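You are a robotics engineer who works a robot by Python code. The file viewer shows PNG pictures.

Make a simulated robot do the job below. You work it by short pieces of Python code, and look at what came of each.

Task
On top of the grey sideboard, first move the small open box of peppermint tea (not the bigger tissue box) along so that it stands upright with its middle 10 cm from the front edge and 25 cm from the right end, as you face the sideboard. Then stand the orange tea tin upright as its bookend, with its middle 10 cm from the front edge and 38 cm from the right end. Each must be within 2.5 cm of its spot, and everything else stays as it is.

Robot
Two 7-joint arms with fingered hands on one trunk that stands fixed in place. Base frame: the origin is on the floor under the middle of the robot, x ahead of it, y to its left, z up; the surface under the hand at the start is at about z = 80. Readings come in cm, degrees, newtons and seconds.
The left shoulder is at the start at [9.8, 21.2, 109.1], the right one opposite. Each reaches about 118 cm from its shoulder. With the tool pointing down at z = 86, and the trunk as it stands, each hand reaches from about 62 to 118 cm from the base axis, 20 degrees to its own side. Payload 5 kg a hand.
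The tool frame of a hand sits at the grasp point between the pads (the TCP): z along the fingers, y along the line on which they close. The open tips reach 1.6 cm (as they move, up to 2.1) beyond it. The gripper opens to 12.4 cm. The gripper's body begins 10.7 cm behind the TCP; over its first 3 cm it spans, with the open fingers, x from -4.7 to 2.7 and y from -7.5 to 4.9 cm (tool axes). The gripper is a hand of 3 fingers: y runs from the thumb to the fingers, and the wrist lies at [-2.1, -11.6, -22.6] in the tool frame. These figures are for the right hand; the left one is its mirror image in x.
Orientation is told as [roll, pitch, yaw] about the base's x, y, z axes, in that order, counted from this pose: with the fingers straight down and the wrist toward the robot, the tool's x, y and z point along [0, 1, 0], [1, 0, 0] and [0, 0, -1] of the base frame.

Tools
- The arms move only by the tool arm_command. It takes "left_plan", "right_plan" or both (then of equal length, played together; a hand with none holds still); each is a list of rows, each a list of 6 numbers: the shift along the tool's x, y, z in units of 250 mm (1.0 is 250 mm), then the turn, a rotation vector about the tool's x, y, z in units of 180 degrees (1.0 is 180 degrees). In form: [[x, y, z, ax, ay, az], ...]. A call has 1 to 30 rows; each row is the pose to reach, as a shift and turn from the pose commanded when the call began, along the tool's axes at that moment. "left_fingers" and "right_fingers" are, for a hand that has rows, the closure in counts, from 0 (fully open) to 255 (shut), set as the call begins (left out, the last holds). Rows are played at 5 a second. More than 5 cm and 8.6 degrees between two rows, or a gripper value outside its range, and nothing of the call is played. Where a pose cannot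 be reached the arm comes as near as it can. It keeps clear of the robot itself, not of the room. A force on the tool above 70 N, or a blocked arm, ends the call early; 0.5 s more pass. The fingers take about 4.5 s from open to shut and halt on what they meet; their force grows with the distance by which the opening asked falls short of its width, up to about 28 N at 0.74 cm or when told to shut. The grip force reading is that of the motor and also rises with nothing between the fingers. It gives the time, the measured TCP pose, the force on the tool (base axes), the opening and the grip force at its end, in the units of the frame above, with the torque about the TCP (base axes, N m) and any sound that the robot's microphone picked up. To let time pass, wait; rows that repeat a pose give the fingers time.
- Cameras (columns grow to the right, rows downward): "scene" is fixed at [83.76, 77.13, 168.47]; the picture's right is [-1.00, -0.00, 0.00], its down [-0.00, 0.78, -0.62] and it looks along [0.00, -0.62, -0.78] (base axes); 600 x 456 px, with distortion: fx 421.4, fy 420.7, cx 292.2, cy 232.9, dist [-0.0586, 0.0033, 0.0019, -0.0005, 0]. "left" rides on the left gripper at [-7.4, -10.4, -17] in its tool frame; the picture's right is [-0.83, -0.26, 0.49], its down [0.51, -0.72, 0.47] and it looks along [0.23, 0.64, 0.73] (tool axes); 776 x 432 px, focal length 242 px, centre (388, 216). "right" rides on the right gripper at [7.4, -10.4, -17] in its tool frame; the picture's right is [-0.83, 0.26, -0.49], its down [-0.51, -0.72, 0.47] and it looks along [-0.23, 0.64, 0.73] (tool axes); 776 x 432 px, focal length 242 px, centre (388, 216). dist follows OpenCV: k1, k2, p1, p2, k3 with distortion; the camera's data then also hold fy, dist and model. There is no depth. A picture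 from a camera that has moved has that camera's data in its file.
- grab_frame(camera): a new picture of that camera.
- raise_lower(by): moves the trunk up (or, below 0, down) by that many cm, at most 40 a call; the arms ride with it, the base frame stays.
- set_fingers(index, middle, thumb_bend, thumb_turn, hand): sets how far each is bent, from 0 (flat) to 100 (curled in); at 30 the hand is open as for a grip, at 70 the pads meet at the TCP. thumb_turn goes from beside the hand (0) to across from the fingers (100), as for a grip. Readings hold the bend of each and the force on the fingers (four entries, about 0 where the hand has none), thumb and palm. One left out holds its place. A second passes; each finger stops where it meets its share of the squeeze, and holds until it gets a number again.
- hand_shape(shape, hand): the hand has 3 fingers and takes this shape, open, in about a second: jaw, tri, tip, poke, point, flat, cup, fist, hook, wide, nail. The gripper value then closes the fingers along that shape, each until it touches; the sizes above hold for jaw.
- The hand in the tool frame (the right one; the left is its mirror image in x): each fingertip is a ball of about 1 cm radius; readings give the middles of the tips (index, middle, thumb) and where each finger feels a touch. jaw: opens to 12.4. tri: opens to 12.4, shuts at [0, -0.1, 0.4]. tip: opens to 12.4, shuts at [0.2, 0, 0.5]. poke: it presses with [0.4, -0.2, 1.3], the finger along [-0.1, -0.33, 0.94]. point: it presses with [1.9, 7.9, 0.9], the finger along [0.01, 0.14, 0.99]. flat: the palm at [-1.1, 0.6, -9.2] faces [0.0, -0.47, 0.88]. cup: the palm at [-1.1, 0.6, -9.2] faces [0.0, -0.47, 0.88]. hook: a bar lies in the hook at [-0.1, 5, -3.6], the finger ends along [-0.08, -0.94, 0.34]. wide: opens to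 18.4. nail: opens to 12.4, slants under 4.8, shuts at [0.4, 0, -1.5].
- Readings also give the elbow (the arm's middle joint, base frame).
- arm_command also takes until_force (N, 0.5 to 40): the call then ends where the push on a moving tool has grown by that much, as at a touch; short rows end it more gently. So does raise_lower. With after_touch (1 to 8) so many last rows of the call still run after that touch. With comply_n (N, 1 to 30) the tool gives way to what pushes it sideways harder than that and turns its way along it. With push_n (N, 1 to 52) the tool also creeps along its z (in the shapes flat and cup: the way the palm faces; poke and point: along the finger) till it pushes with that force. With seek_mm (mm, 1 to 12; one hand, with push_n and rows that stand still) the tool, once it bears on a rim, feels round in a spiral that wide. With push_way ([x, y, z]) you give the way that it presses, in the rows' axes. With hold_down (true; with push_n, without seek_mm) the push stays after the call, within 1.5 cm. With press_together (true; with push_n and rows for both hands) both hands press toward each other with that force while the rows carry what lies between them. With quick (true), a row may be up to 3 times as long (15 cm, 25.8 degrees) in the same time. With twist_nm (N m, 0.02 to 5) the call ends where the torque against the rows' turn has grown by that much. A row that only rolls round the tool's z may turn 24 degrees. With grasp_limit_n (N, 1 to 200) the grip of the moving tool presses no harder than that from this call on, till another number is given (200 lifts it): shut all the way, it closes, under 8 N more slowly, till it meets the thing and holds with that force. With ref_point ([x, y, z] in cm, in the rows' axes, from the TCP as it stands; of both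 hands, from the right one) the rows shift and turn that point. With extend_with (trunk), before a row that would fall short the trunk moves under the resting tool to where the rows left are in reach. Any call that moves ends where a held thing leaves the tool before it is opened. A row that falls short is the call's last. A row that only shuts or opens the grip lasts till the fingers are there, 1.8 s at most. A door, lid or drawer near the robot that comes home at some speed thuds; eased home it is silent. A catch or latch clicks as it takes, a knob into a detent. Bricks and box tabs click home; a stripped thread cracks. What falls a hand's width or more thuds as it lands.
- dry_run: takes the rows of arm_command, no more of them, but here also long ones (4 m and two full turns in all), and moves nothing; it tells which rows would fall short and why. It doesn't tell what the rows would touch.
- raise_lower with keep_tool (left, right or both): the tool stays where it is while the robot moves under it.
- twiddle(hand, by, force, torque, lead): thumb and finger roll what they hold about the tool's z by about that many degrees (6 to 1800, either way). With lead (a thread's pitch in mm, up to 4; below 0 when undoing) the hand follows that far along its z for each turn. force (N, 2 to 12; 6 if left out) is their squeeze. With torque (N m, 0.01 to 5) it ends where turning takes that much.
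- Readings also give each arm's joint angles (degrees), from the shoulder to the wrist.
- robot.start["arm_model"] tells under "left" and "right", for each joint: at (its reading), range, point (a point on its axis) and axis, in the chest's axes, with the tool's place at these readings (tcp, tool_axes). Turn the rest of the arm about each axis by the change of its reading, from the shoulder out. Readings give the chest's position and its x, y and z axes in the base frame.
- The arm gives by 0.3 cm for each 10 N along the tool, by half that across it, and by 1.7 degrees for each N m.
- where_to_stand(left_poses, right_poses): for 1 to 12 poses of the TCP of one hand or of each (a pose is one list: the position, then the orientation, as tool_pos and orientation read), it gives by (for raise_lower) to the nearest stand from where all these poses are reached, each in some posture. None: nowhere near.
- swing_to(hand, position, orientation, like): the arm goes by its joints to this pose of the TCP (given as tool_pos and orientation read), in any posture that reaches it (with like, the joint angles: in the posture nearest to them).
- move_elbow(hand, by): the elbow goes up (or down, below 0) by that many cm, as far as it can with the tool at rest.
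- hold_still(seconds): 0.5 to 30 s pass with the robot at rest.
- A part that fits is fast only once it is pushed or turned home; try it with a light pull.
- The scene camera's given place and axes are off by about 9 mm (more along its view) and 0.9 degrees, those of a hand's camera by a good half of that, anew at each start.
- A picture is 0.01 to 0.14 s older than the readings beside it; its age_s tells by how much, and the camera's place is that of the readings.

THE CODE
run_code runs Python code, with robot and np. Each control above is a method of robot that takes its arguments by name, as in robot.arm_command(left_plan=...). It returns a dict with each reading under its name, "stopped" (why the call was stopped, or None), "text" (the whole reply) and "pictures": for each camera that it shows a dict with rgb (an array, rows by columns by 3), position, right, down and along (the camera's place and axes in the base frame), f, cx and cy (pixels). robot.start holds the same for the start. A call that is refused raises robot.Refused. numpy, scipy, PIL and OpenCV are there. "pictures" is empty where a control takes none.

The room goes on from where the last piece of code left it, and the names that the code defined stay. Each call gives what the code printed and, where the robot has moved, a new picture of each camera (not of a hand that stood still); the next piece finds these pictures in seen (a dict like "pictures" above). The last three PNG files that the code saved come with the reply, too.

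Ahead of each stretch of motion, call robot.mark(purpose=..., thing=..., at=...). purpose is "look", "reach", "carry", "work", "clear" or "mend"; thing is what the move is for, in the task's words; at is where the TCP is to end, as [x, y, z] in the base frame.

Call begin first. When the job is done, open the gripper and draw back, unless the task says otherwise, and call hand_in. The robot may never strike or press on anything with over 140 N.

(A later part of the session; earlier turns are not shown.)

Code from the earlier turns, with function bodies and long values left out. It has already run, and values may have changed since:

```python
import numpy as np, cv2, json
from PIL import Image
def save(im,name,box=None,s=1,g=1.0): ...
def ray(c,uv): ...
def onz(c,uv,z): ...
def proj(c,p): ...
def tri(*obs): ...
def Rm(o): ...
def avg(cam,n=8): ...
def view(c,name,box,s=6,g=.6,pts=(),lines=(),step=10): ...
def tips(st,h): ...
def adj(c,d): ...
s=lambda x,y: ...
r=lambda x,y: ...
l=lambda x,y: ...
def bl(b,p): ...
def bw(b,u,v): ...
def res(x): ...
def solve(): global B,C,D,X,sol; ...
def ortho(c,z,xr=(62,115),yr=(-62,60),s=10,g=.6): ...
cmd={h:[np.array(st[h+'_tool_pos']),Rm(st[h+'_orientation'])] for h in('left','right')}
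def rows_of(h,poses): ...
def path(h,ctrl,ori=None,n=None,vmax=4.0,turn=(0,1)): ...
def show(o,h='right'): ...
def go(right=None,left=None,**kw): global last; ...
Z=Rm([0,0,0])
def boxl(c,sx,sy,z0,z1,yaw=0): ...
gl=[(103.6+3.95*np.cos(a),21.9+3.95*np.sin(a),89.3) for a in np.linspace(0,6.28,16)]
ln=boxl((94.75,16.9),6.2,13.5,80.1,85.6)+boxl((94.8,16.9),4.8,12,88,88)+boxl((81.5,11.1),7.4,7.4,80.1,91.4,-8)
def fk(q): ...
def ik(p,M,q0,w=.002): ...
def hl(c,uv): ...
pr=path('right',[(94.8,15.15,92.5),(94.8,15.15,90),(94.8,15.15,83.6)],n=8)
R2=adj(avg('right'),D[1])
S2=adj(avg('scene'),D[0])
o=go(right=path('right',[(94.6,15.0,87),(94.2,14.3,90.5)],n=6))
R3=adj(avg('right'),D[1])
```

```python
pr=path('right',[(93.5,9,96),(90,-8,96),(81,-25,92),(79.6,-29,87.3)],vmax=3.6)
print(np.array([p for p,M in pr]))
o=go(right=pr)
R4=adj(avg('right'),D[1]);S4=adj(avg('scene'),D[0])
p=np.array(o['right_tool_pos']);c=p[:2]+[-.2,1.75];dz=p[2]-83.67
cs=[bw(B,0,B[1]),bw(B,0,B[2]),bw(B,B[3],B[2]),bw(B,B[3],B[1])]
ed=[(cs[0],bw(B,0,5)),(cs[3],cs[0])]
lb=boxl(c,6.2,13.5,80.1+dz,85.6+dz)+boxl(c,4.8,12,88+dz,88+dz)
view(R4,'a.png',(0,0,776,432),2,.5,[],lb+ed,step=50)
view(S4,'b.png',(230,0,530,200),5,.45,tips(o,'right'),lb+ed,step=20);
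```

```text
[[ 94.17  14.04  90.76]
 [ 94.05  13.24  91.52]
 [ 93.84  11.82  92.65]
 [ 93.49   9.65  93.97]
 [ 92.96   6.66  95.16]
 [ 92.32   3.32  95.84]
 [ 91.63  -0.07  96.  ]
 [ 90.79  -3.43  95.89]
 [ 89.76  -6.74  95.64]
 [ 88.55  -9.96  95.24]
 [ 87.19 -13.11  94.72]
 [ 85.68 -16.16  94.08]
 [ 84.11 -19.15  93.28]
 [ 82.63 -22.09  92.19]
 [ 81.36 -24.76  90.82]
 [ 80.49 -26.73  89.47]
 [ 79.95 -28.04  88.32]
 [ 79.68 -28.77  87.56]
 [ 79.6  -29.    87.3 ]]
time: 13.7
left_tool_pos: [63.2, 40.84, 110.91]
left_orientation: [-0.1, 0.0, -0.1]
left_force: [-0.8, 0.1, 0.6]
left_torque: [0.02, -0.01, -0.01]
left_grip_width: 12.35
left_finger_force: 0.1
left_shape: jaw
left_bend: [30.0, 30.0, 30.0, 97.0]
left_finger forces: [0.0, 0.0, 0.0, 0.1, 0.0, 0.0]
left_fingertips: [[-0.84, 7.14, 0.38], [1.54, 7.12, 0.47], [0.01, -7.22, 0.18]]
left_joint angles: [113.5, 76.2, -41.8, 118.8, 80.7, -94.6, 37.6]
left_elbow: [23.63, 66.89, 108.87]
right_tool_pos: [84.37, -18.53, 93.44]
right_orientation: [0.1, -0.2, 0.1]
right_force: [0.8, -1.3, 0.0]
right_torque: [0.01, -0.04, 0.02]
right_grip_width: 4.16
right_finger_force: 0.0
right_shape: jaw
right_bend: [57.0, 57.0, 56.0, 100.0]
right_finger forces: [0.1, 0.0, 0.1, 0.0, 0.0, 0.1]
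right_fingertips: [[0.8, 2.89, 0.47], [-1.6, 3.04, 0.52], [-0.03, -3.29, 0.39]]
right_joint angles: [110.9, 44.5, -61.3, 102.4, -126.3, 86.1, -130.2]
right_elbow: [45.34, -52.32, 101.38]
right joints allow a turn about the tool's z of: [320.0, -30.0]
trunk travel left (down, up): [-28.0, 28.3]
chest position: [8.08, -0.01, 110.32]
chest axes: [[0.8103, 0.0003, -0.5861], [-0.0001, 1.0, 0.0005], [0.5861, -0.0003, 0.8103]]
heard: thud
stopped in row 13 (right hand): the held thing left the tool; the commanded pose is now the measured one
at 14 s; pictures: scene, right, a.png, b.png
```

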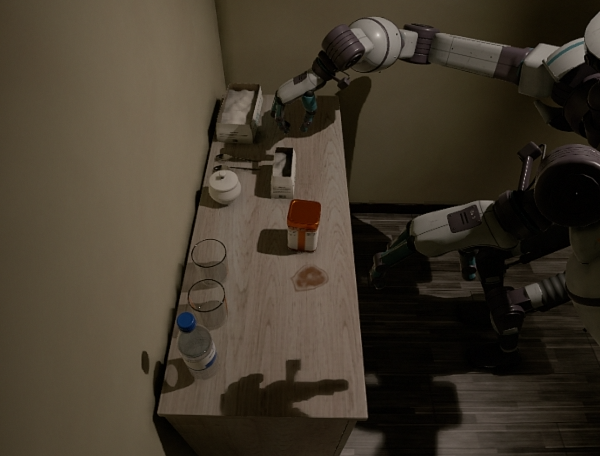

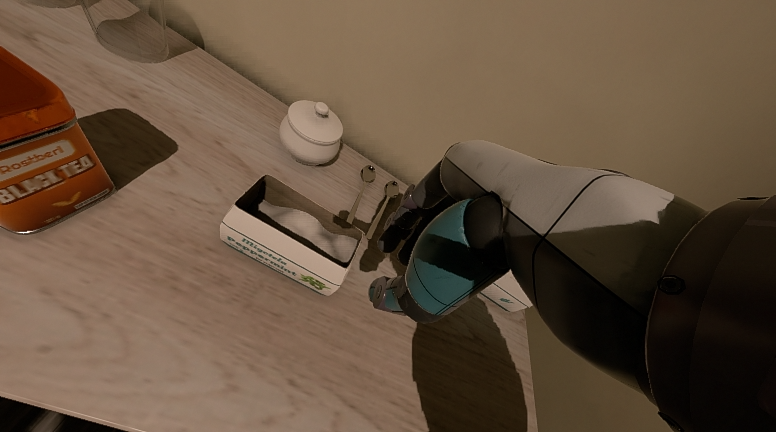

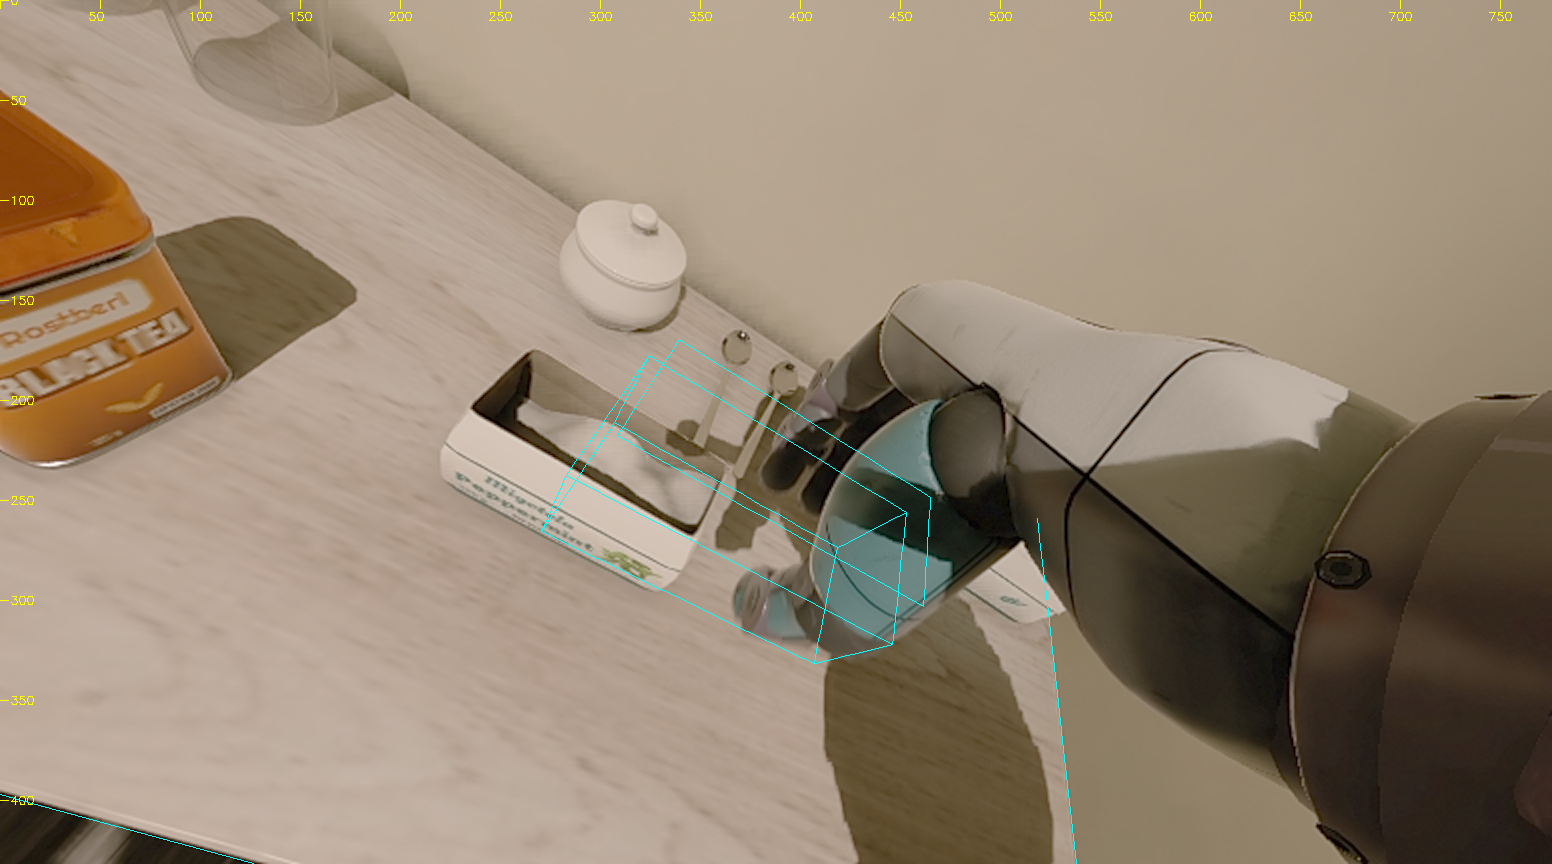

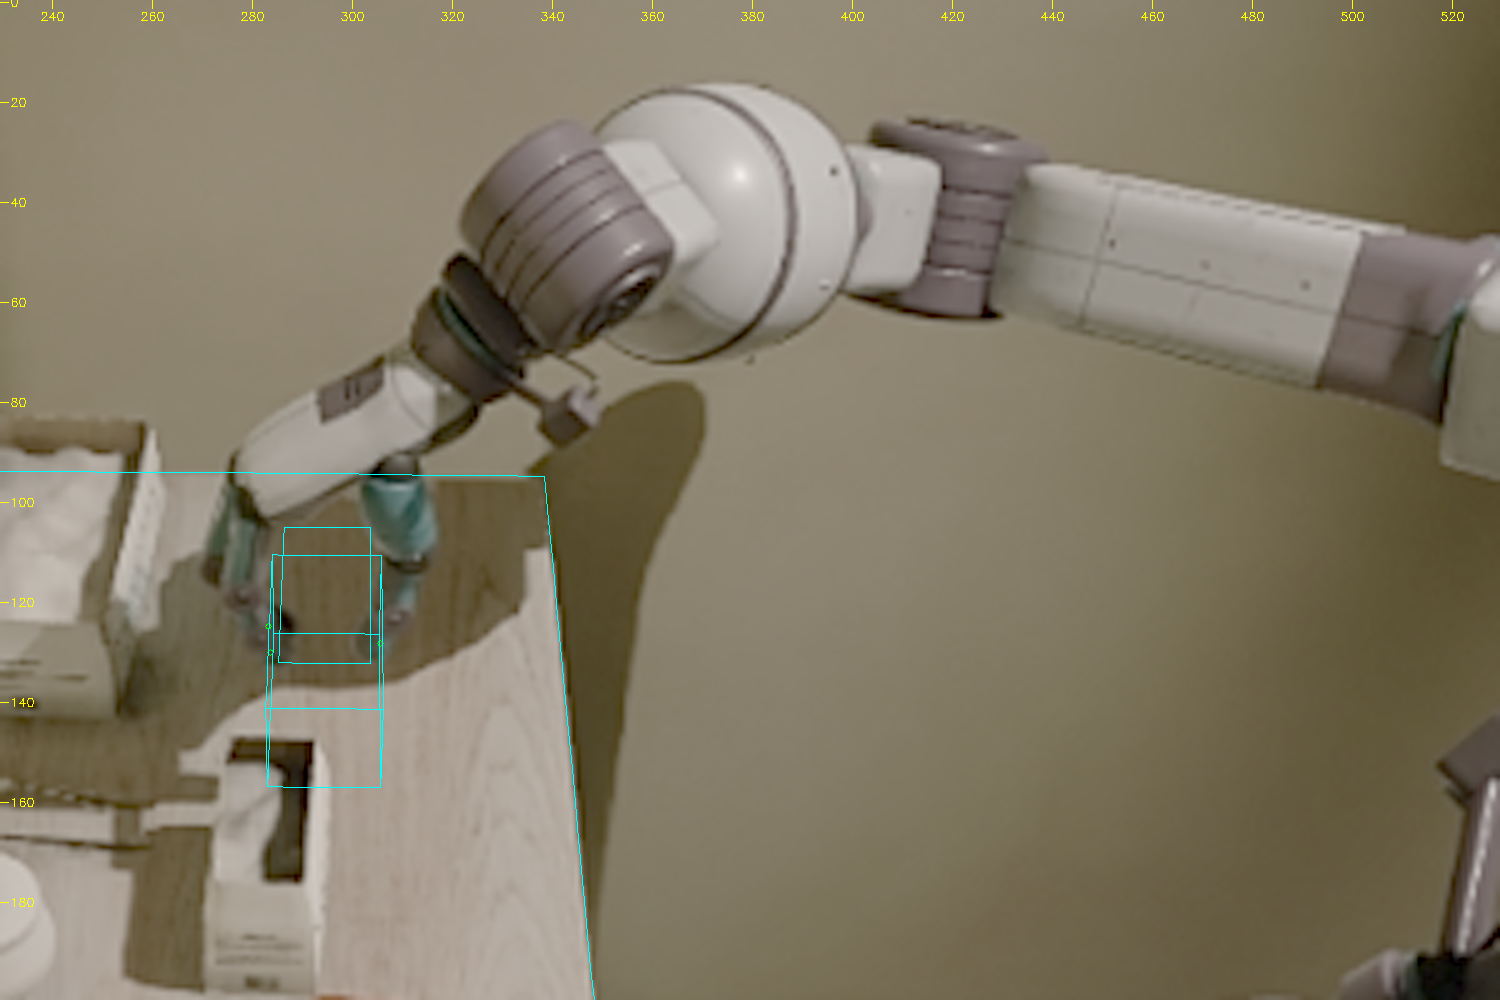

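```python
L4=adj(avg('left'),D[2])
Image.fromarray(np.vstack([np.hstack([ortho(c,z,(78,110),(-26,4),16) for c in (S4,R4,L4)]) for z in (B[4],88)])).save('a.png')
view(R4,'b.png',(205,155,400,310),7,.5)
Image.fromarray(np.hstack([view(c,None,(150,70,370,420),3,.5,step=50) for c in (C['S'],S4)])).save('c.png')
for a,b in [((276,147.5),(364,233)),((292.5,147.7),(347.5,267)),((290,175.7),(235,204)),((273,175.5),(265.5,175))]:
    print(tri((S4,np.array(a)),(R4,np.array(b))),onz(R4,b,88))
```

```text
(array([ 89.61, -16.5 ,  87.83]), [[-0.4, -0.5], [-1.3, 0.8]]) [ 89.68 -16.56  88.  ]
(array([ 84.86, -16.28,  87.95]), [[-0.4, -0.3], [-1.1, 0.9]]) [ 84.97 -16.34  88.  ]
(array([85.24, -4.37, 88.22]), [[0.1, 0.0], [0.2, -0.2]]) [85.33 -4.3  88.  ]
(array([89.81, -4.51, 88.09]), [[0.1, 0.0], [0.2, -0.1]]) [89.85 -4.48 88.  ]
at 15 s; pictures: a.png, b.png, c.png
```

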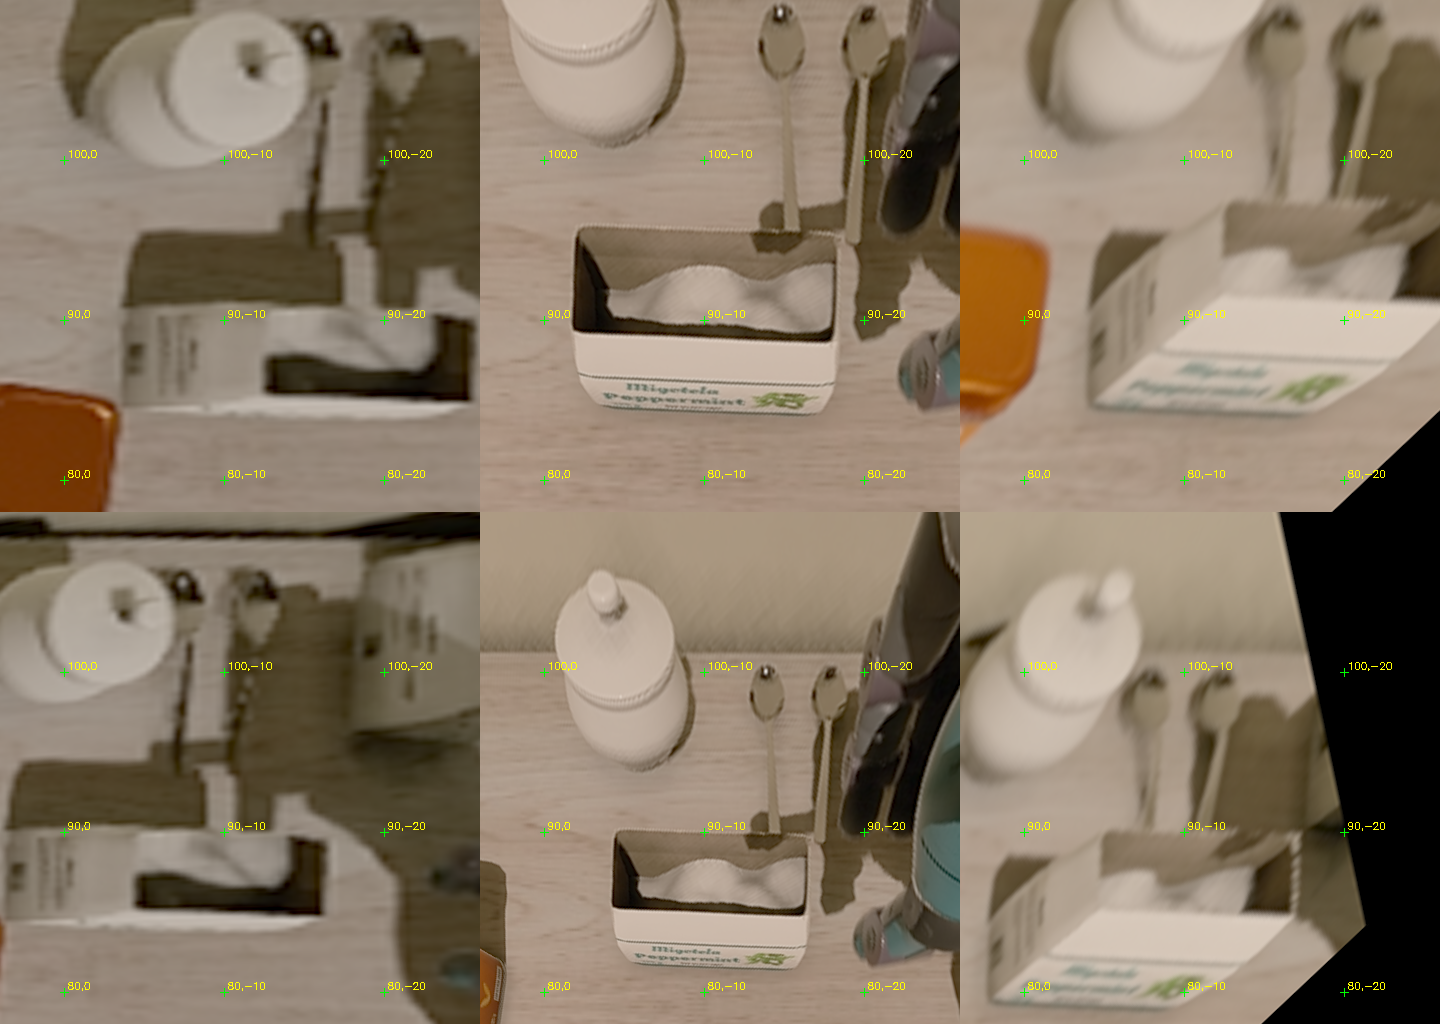

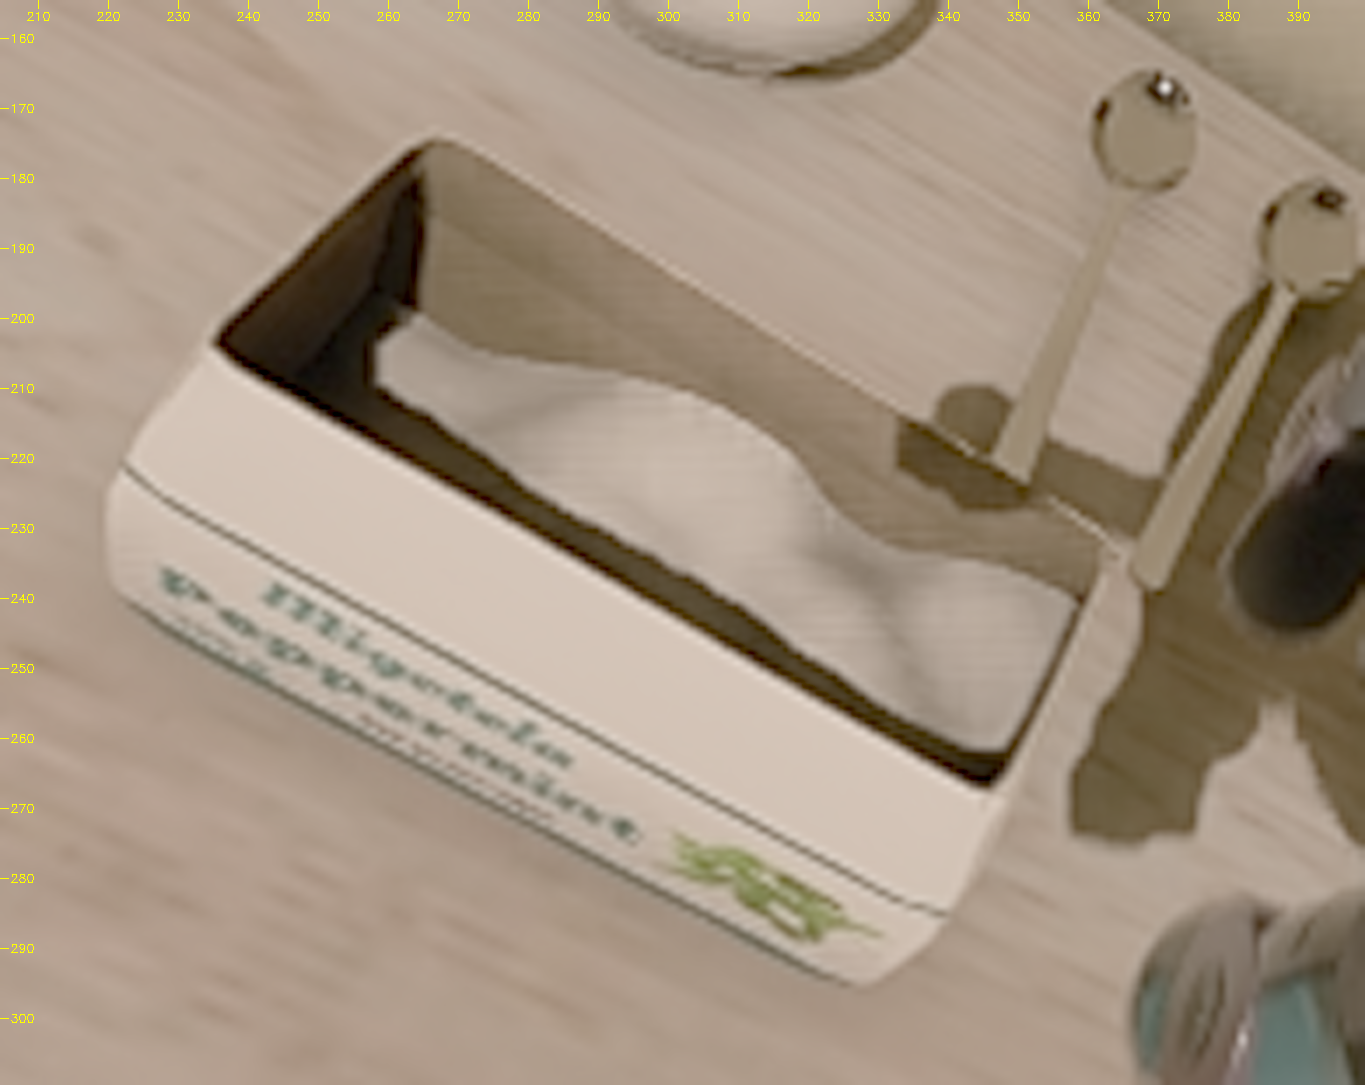

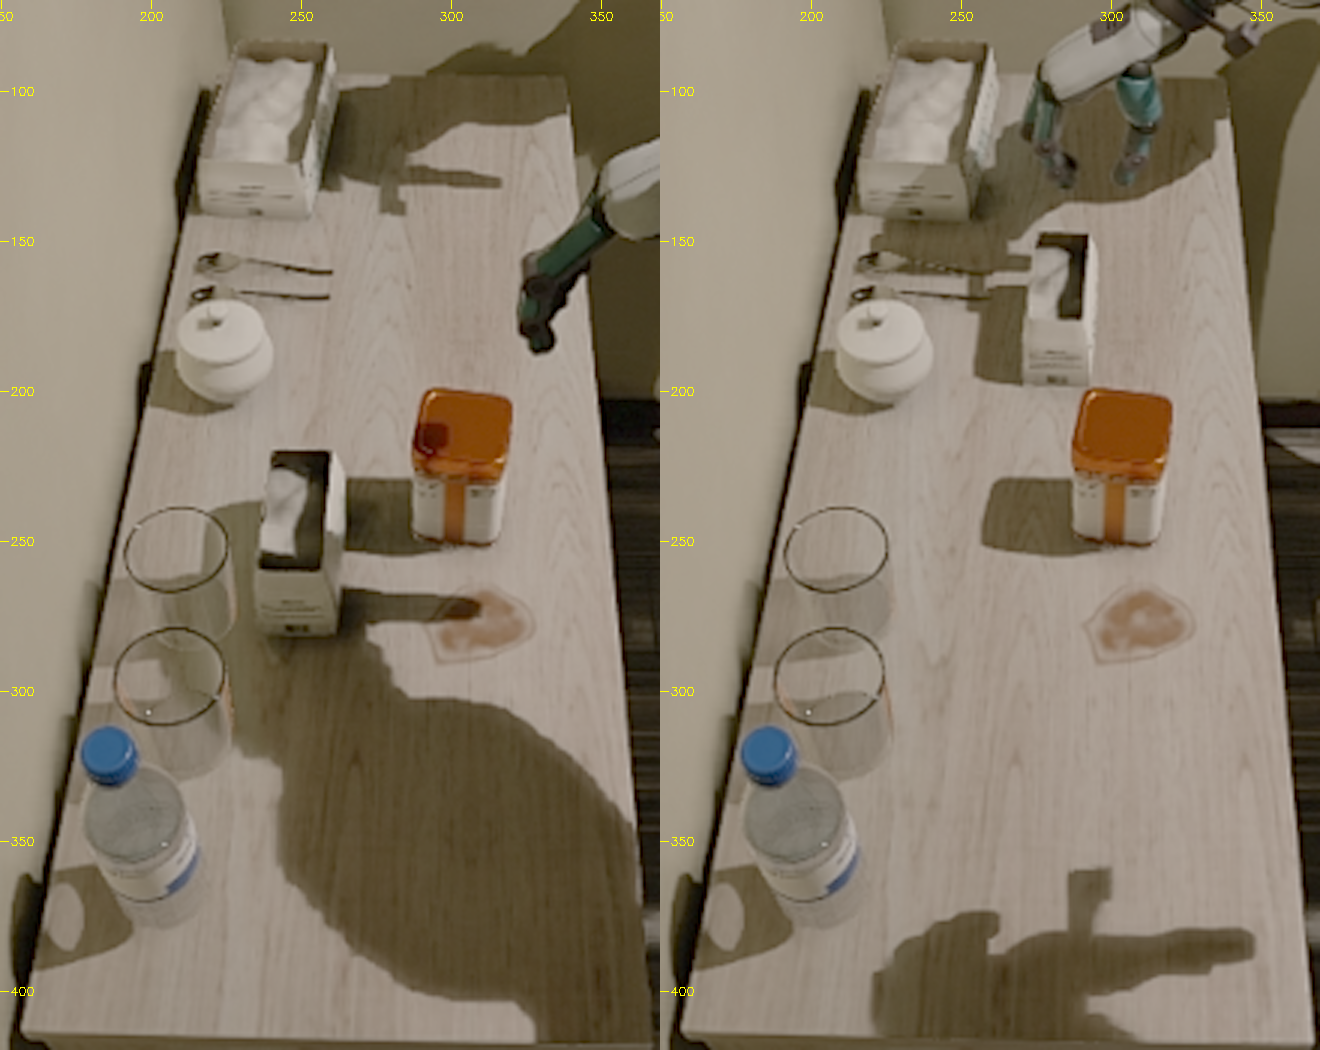

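```python
robot.mark(purpose='mend',thing='small open box of peppermint tea',at=[87.65,-10.3,82.6])
pr=path('right',[(87.65,-10.3,94),(87.65,-10.3,89),(87.65,-10.3,82.55)],[0,0,-1.4],n=14,turn=(0,.6))
print(np.array([p for p,M in pr]))
o=go(right=pr,right_fingers=75)
```

```text
[[ 84.47 -18.29  93.46]
 [ 84.75 -17.58  93.5 ]
 [ 85.22 -16.4   93.54]
 [ 85.85 -14.81  93.52]
 [ 86.51 -13.16  93.38]
 [ 87.15 -11.55  92.99]
 [ 87.63 -10.35  91.86]
 [ 87.65 -10.3   90.09]
 [ 87.65 -10.3   88.31]
 [ 87.65 -10.3   86.54]
 [ 87.65 -10.3   84.82]
 [ 87.65 -10.3   83.56]
 [ 87.65 -10.3   82.8 ]
 [ 87.65 -10.3   82.55]]
time: 18.1
left_tool_pos: [63.19, 40.8, 110.94]
left_orientation: [-0.1, 0.0, -0.1]
left_force: [0.2, 0.1, 0.2]
left_torque: [0.0, 0.01, -0.01]
left_grip_width: 12.35
left_finger_force: 0.1
left_shape: jaw
left_bend: [30.0, 30.0, 30.0, 97.0]
left_finger forces: [0.1, 0.0, 0.0, 0.0, 0.0, 0.0]
left_fingertips: [[-0.84, 7.14, 0.38], [1.54, 7.12, 0.47], [0.01, -7.22, 0.18]]
left_joint angles: [113.5, 76.2, -41.8, 118.8, 80.6, -94.6, 37.6]
left_elbow: [23.84, 67.19, 108.82]
right_tool_pos: [87.7, -10.44, 82.55]
right_orientation: [0.0, 0.1, -1.5]
right_force: [-0.5, -0.5, -0.4]
right_torque: [-0.01, -0.03, 0.05]
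right_grip_width: 8.96
right_finger_force: 0.0
right_shape: jaw
right_bend: [42.0, 42.0, 41.0, 99.0]
right_finger forces: [0.1, 0.0, 0.1, 0.0, 0.0, 0.1]
right_fingertips: [[0.74, 5.23, 0.41], [-1.61, 5.33, 0.48], [-0.04, -5.52, 0.46]]
right_joint angles: [106.6, 35.4, -67.7, 95.9, -135.4, 81.3, -123.5]
right_elbow: [49.04, -45.98, 96.62]
right joints allow a turn about the tool's z of: [310.0, -40.0]
trunk travel left (down, up): [-28.0, 28.3]
chest position: [8.13, 0.04, 110.31]
chest axes: [[0.81, 0.0, -0.5864], [0.0, 1.0, 0.0], [0.5864, 0.0, 0.81]]
at 18 s; pictures: scene, right
```

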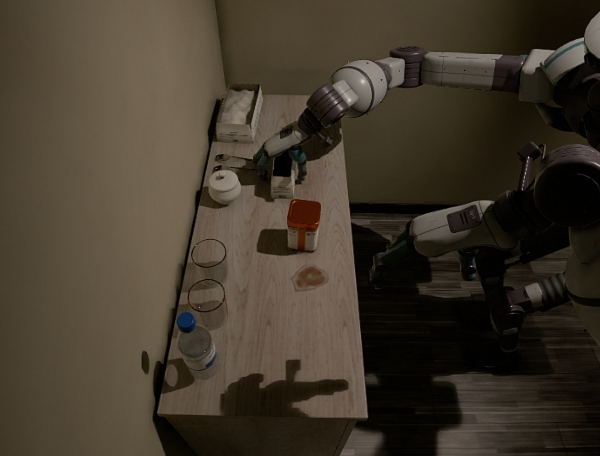

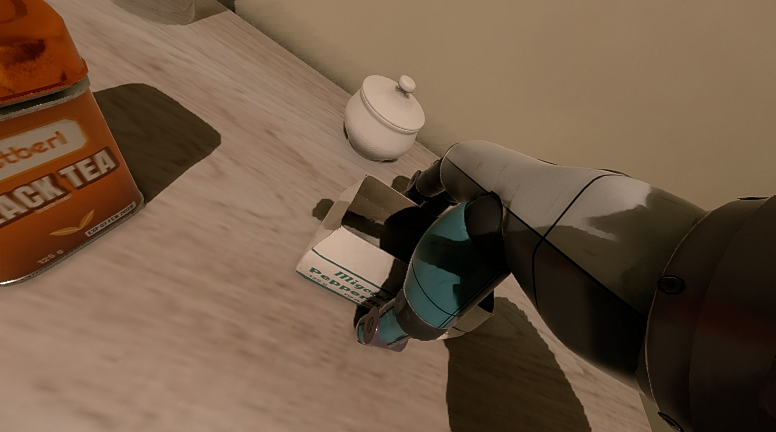

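```python
o=go(right=[tuple(cmd['right'])],right_fingers=255,grasp_limit_n=12)
R5=adj(avg('right'),D[1]);S5=adj(avg('scene'),D[0])
lb=boxl((87.45,-10.4),6.4,13.5,80.1,85,-1.4)+boxl((87.45,-10.4),4.8,12,88,88,-1.4)
view(R5,'a.png',(270,130,520,380),4,.45,[],lb)
view(S5,'b.png',(235,110,335,210),9,.45,tips(o,'right'),[]);
```

```text
time: 20.5
left_tool_pos: [63.21, 40.79, 110.93]
left_orientation: [-0.1, 0.0, -0.1]
left_force: [-0.7, -0.5, -0.4]
left_mean force: [0.0, -0.18, -0.12]
left_torque: [-0.02, 0.01, 0.0]
left_grip_width: 12.35
left_finger_force: 0.1
left_shape: jaw
left_bend: [30.0, 30.0, 30.0, 97.0]
left_finger forces: [0.1, 0.0, 0.0, 0.0, 0.1, 0.0]
left_fingertips: [[-0.84, 7.14, 0.38], [1.54, 7.12, 0.47], [0.01, -7.22, 0.18]]
left_joint angles: [113.5, 76.2, -41.8, 118.8, 80.6, -94.6, 37.5]
left_elbow: [23.84, 67.19, 108.82]
right_tool_pos: [87.58, -10.38, 82.46]
right_orientation: [0.0, 0.2, -1.5]
right_force: [0.3, -0.3, 0.1]
right_mean force: [0.07, -0.05, 0.09]
right_torque: [-0.04, -0.01, 0.04]
right_grip_width: 5.89
right_finger_force: 12.4
right_shape: jaw
right_bend: [54.0, 54.0, 49.0, 100.0]
right_finger forces: [7.0, 3.4, 0.0, 0.0, 10.3, 0.0]
right_fingertips: [[0.76, 3.46, 0.48], [-1.59, 3.47, 0.39], [-0.05, -4.59, 0.4]]
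right_touch: [[0.83, 2.62, 0.48], [-1.61, 2.67, 0.41], [0.06, -3.76, 0.44]]
right_joint angles: [106.5, 35.4, -67.7, 95.9, -135.5, 81.3, -123.5]
right_elbow: [48.83, -46.43, 96.8]
right joints allow a turn about the tool's z of: [310.0, -40.0]
trunk travel left (down, up): [-28.0, 28.3]
chest position: [8.14, 0.04, 110.31]
chest axes: [[0.8099, 0.0, -0.5866], [0.0, 1.0, 0.0], [0.5866, 0.0, 0.8099]]
at 21 s; pictures: scene, right, a.png, b.png
```

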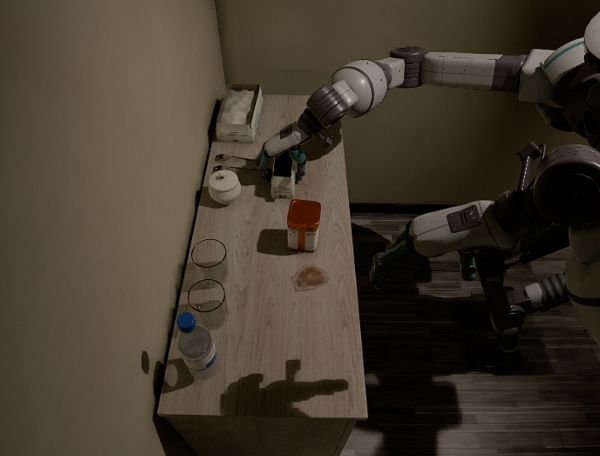

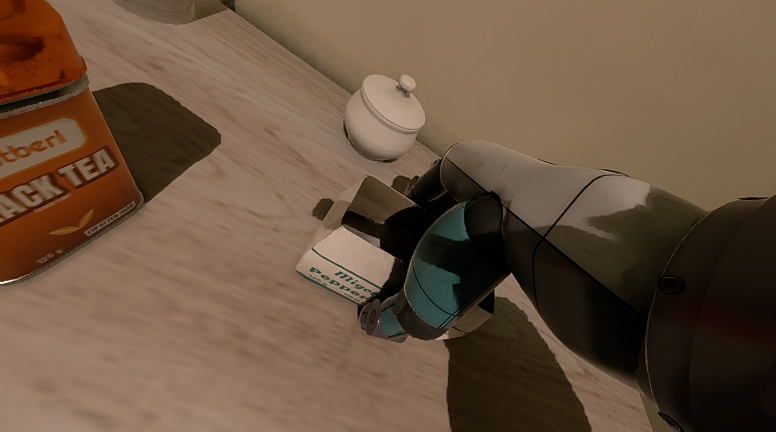

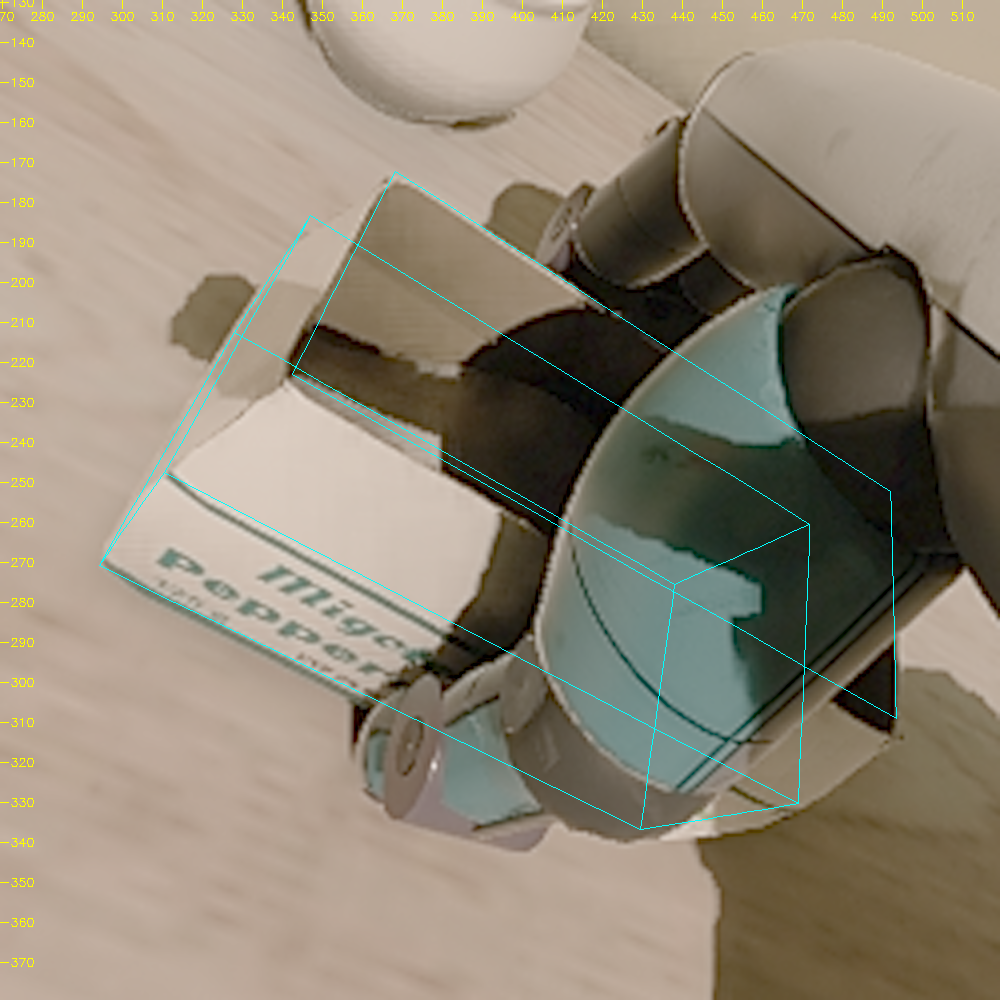

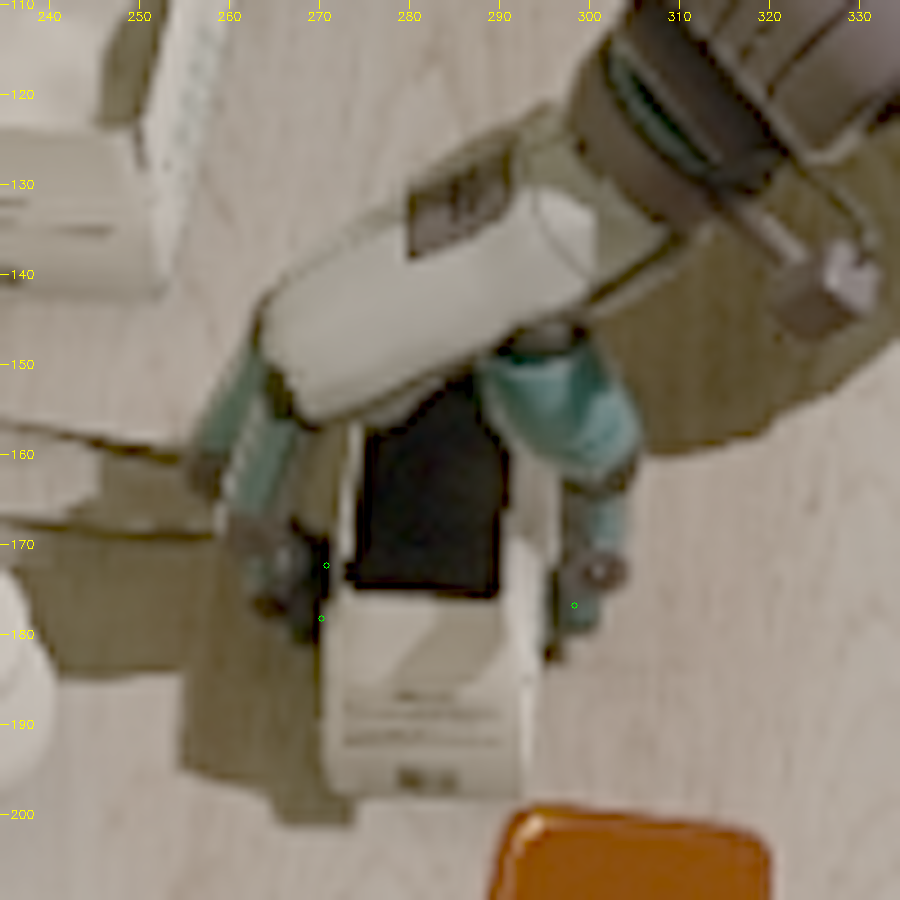

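```python
robot.mark(purpose='carry',thing='small open box of peppermint tea',at=[79.05,-29.6,82.5])
pr=path('right',[(87.6,-10.5,85.3),(83.3,-20,85.3),(79.05,-29.6,85.3),(79.05,-29.6,83.4)],[0,0,0],n=14)
o=go(right=pr)
R6=adj(avg('right'),D[1]);S6=adj(avg('scene'),D[0])
p=np.array(o['right_tool_pos']);c=p[:2]+[-.2,-.05];dz=p[2]-82.46
lb=boxl(c,6.4,13.5,80.1+dz,85+dz)+boxl(c,4.8,12,88+dz,88+dz)
view(R6,'a.png',(0,0,776,432),2,.5,[],lb+ed[:1],step=50)
view(S6,'b.png',(230,0,530,200),5,.45,tips(o,'right'),lb+ed,step=20);
```

```text
time: 23.8
left_tool_pos: [63.2, 40.78, 110.94]
left_orientation: [-0.1, 0.0, -0.1]
left_force: [0.4, 0.8, 0.7]
left_torque: [0.0, 0.02, -0.03]
left_grip_width: 12.35
left_finger_force: 0.1
left_shape: jaw
left_bend: [30.0, 30.0, 30.0, 97.0]
left_finger forces: [0.0, 0.0, 0.0, 0.1, 0.1, 0.0]
left_fingertips: [[-0.84, 7.14, 0.38], [1.54, 7.12, 0.47], [0.01, -7.22, 0.18]]
left_joint angles: [113.4, 76.2, -41.8, 118.8, 80.6, -94.6, 37.5]
left_elbow: [23.84, 67.19, 108.82]
right_tool_pos: [79.04, -29.6, 83.31]
right_orientation: [0.1, 0.2, 0.1]
right_force: [0.1, -0.2, -2.1]
right_torque: [0.02, -0.02, 0.01]
right_grip_width: 5.74
right_finger_force: 11.9
right_shape: jaw
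right_bend: [54.0, 54.0, 49.0, 100.0]
right_finger forces: [7.9, 3.8, 0.0, 0.0, 11.5, 0.0]
right_fingertips: [[0.79, 3.46, 0.52], [-1.62, 3.38, 0.54], [-0.05, -4.59, 0.4]]
right_touch: [[0.79, 2.71, 0.51], [-1.63, 2.7, 0.51], [0.12, -3.84, 0.48]]
right_joint angles: [101.2, 59.8, -62.6, 109.9, -126.3, 73.8, -132.0]
right_elbow: [35.02, -60.68, 99.39]
right joints allow a turn about the tool's z of: [320.0, -30.0]
trunk travel left (down, up): [-28.0, 28.3]
chest position: [8.13, 0.03, 110.31]
chest axes: [[0.8099, 0.0, -0.5865], [0.0001, 1.0, 0.0], [0.5865, -0.0001, 0.8099]]
at 24 s; pictures: scene, right, a.png, b.png
```

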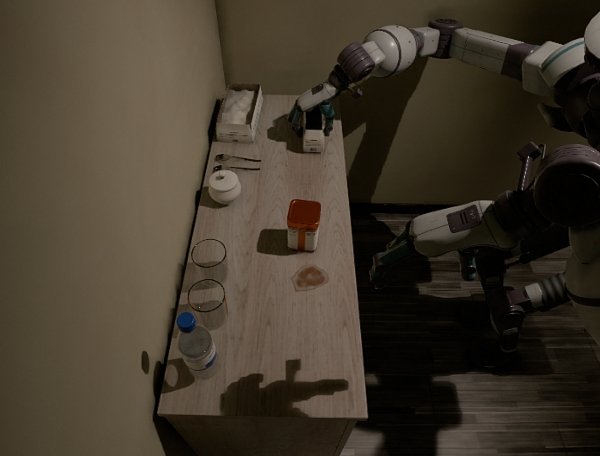

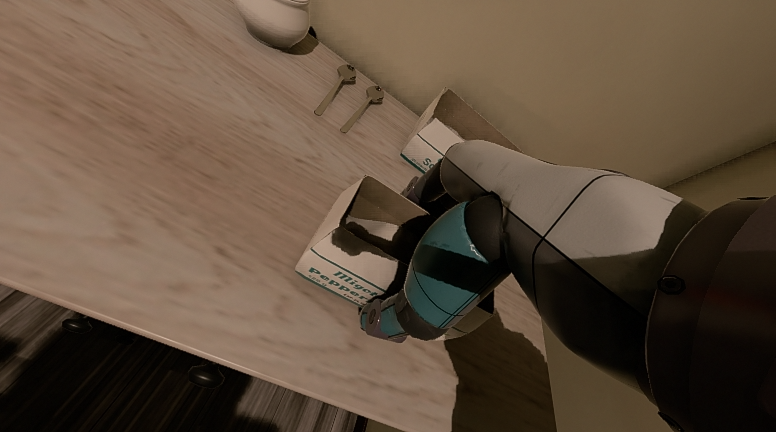

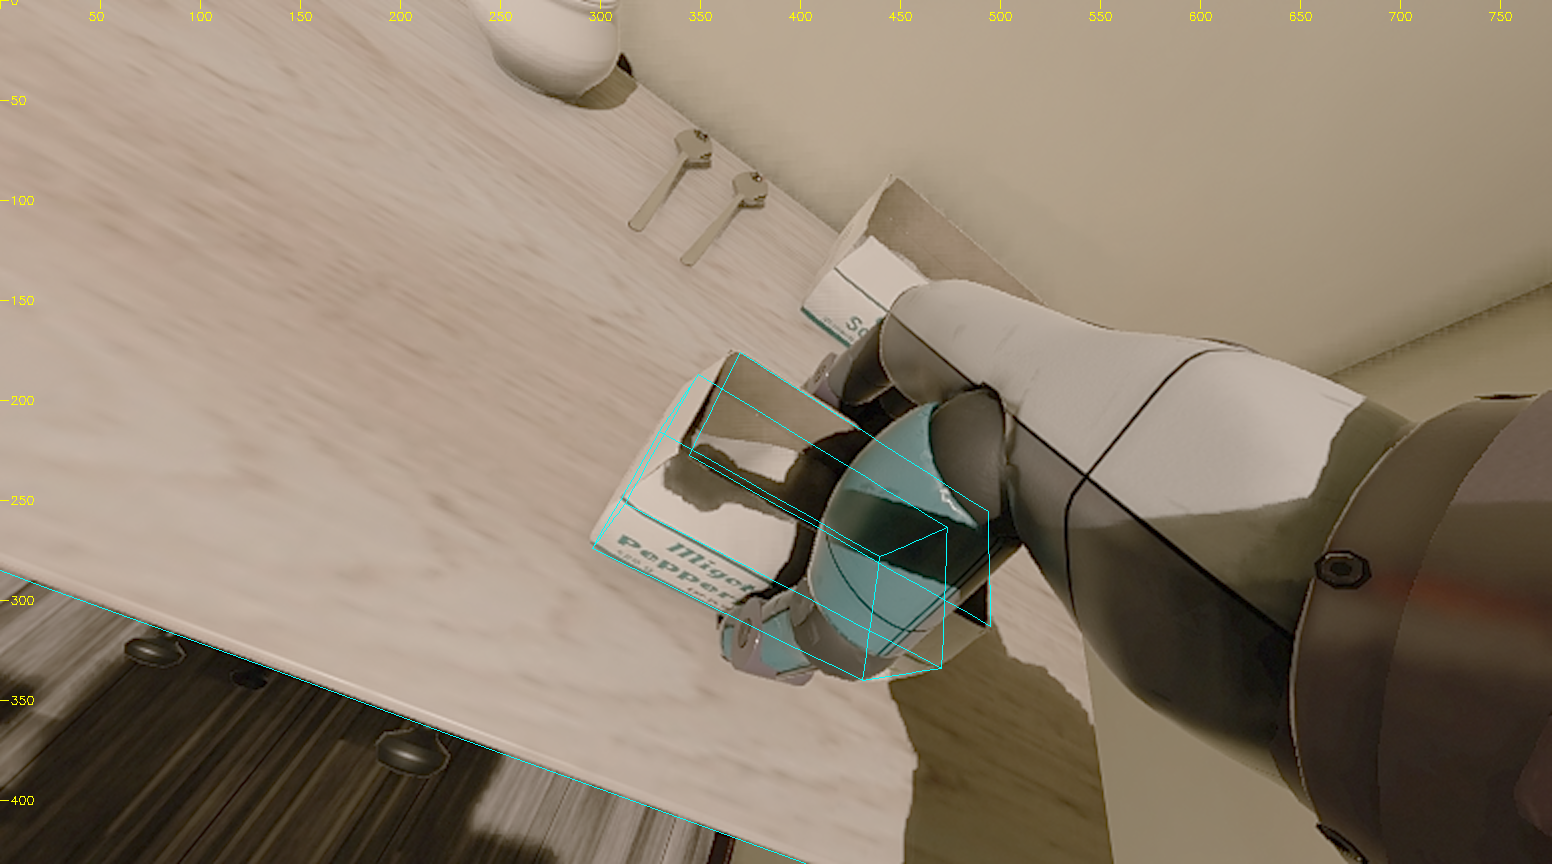

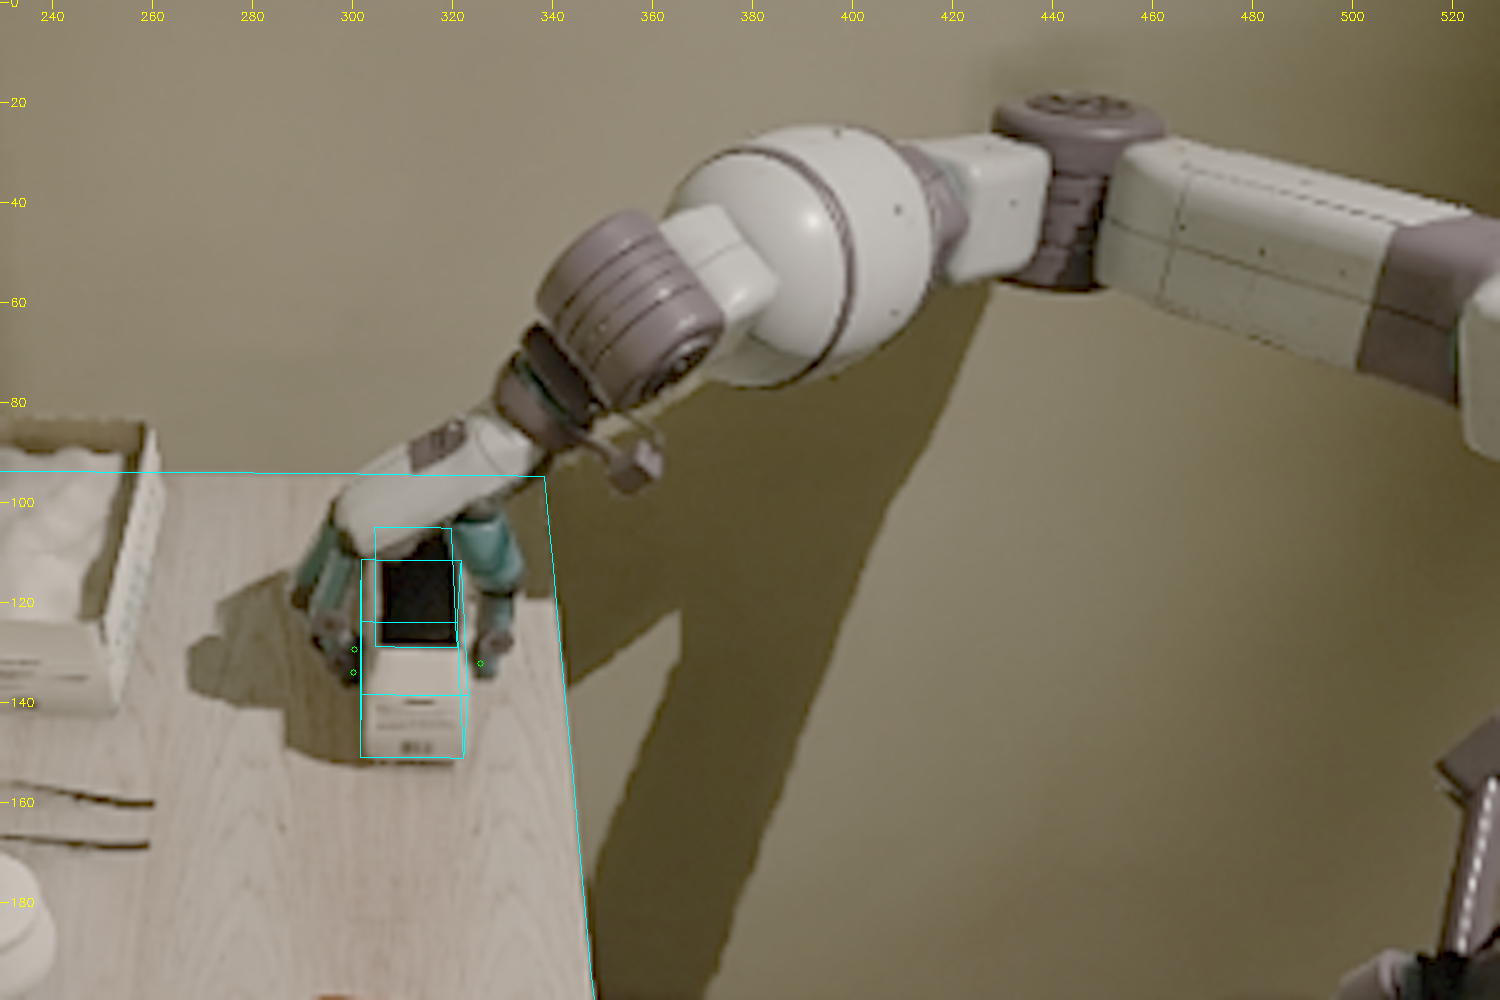

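```python
e=[onz(R6,uv,B[4]) for uv in [(542.5,325),(549,375),(556,430)]];print(e)
assert abs(np.mean([q[1] for q in e])-B[1])<1.0
o=go(right=[(np.array([79.05,-29.6,z]),Z) for z in (83.1,82.85,82.65,82.5,82.35)],until_force=3)
```

```text
[array([ 84.26, -54.6 ,  80.11]), array([ 78.31, -54.42,  80.11]), array([ 73.19, -54.25,  80.11])]
time: 25.3
left_tool_pos: [63.19, 40.8, 110.93]
left_orientation: [-0.1, 0.0, -0.1]
left_force: [0.2, 0.3, 0.9]
left_torque: [-0.01, -0.01, -0.01]
left_grip_width: 12.35
left_finger_force: 0.2
left_shape: jaw
left_bend: [30.0, 30.0, 30.0, 97.0]
left_finger forces: [0.1, 0.0, 0.0, 0.0, 0.0, 0.0]
left_fingertips: [[-0.84, 7.14, 0.38], [1.54, 7.12, 0.47], [0.01, -7.22, 0.18]]
left_joint angles: [113.4, 76.2, -41.8, 118.8, 80.6, -94.6, 37.5]
left_elbow: [23.84, 67.19, 108.82]
right_tool_pos: [79.04, -29.66, 82.45]
right_orientation: [0.2, 0.2, 0.1]
right_force: [0.3, 0.0, 1.1]
right_torque: [-0.02, -0.04, -0.02]
right_grip_width: 5.73
right_finger_force: 12.2
right_shape: jaw
right_bend: [54.0, 54.0, 49.0, 100.0]
right_finger forces: [7.9, 4.0, 0.0, 0.0, 11.9, 0.1]
right_fingertips: [[0.79, 3.46, 0.52], [-1.62, 3.38, 0.54], [-0.05, -4.59, 0.4]]
right_touch: [[0.87, 2.69, 0.49], [-1.59, 2.77, 0.52], [-0.09, -3.76, 0.31]]
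right_joint angles: [100.4, 59.9, -62.8, 109.8, -127.0, 73.0, -131.8]
right_elbow: [34.61, -61.03, 99.22]
right joints allow a turn about the tool's z of: [320.0, -30.0]
trunk travel left (down, up): [-28.0, 28.3]
chest position: [8.12, 0.04, 110.31]
chest axes: [[0.81, 0.0, -0.5864], [0.0, 1.0, 0.0], [0.5864, 0.0, 0.81]]
stopped in row 5 (right hand): the force on the tool changed by as much as was asked; the commanded pose now lies on the row's line, as far along as the tool got
at 25 s; pictures: scene, right
```

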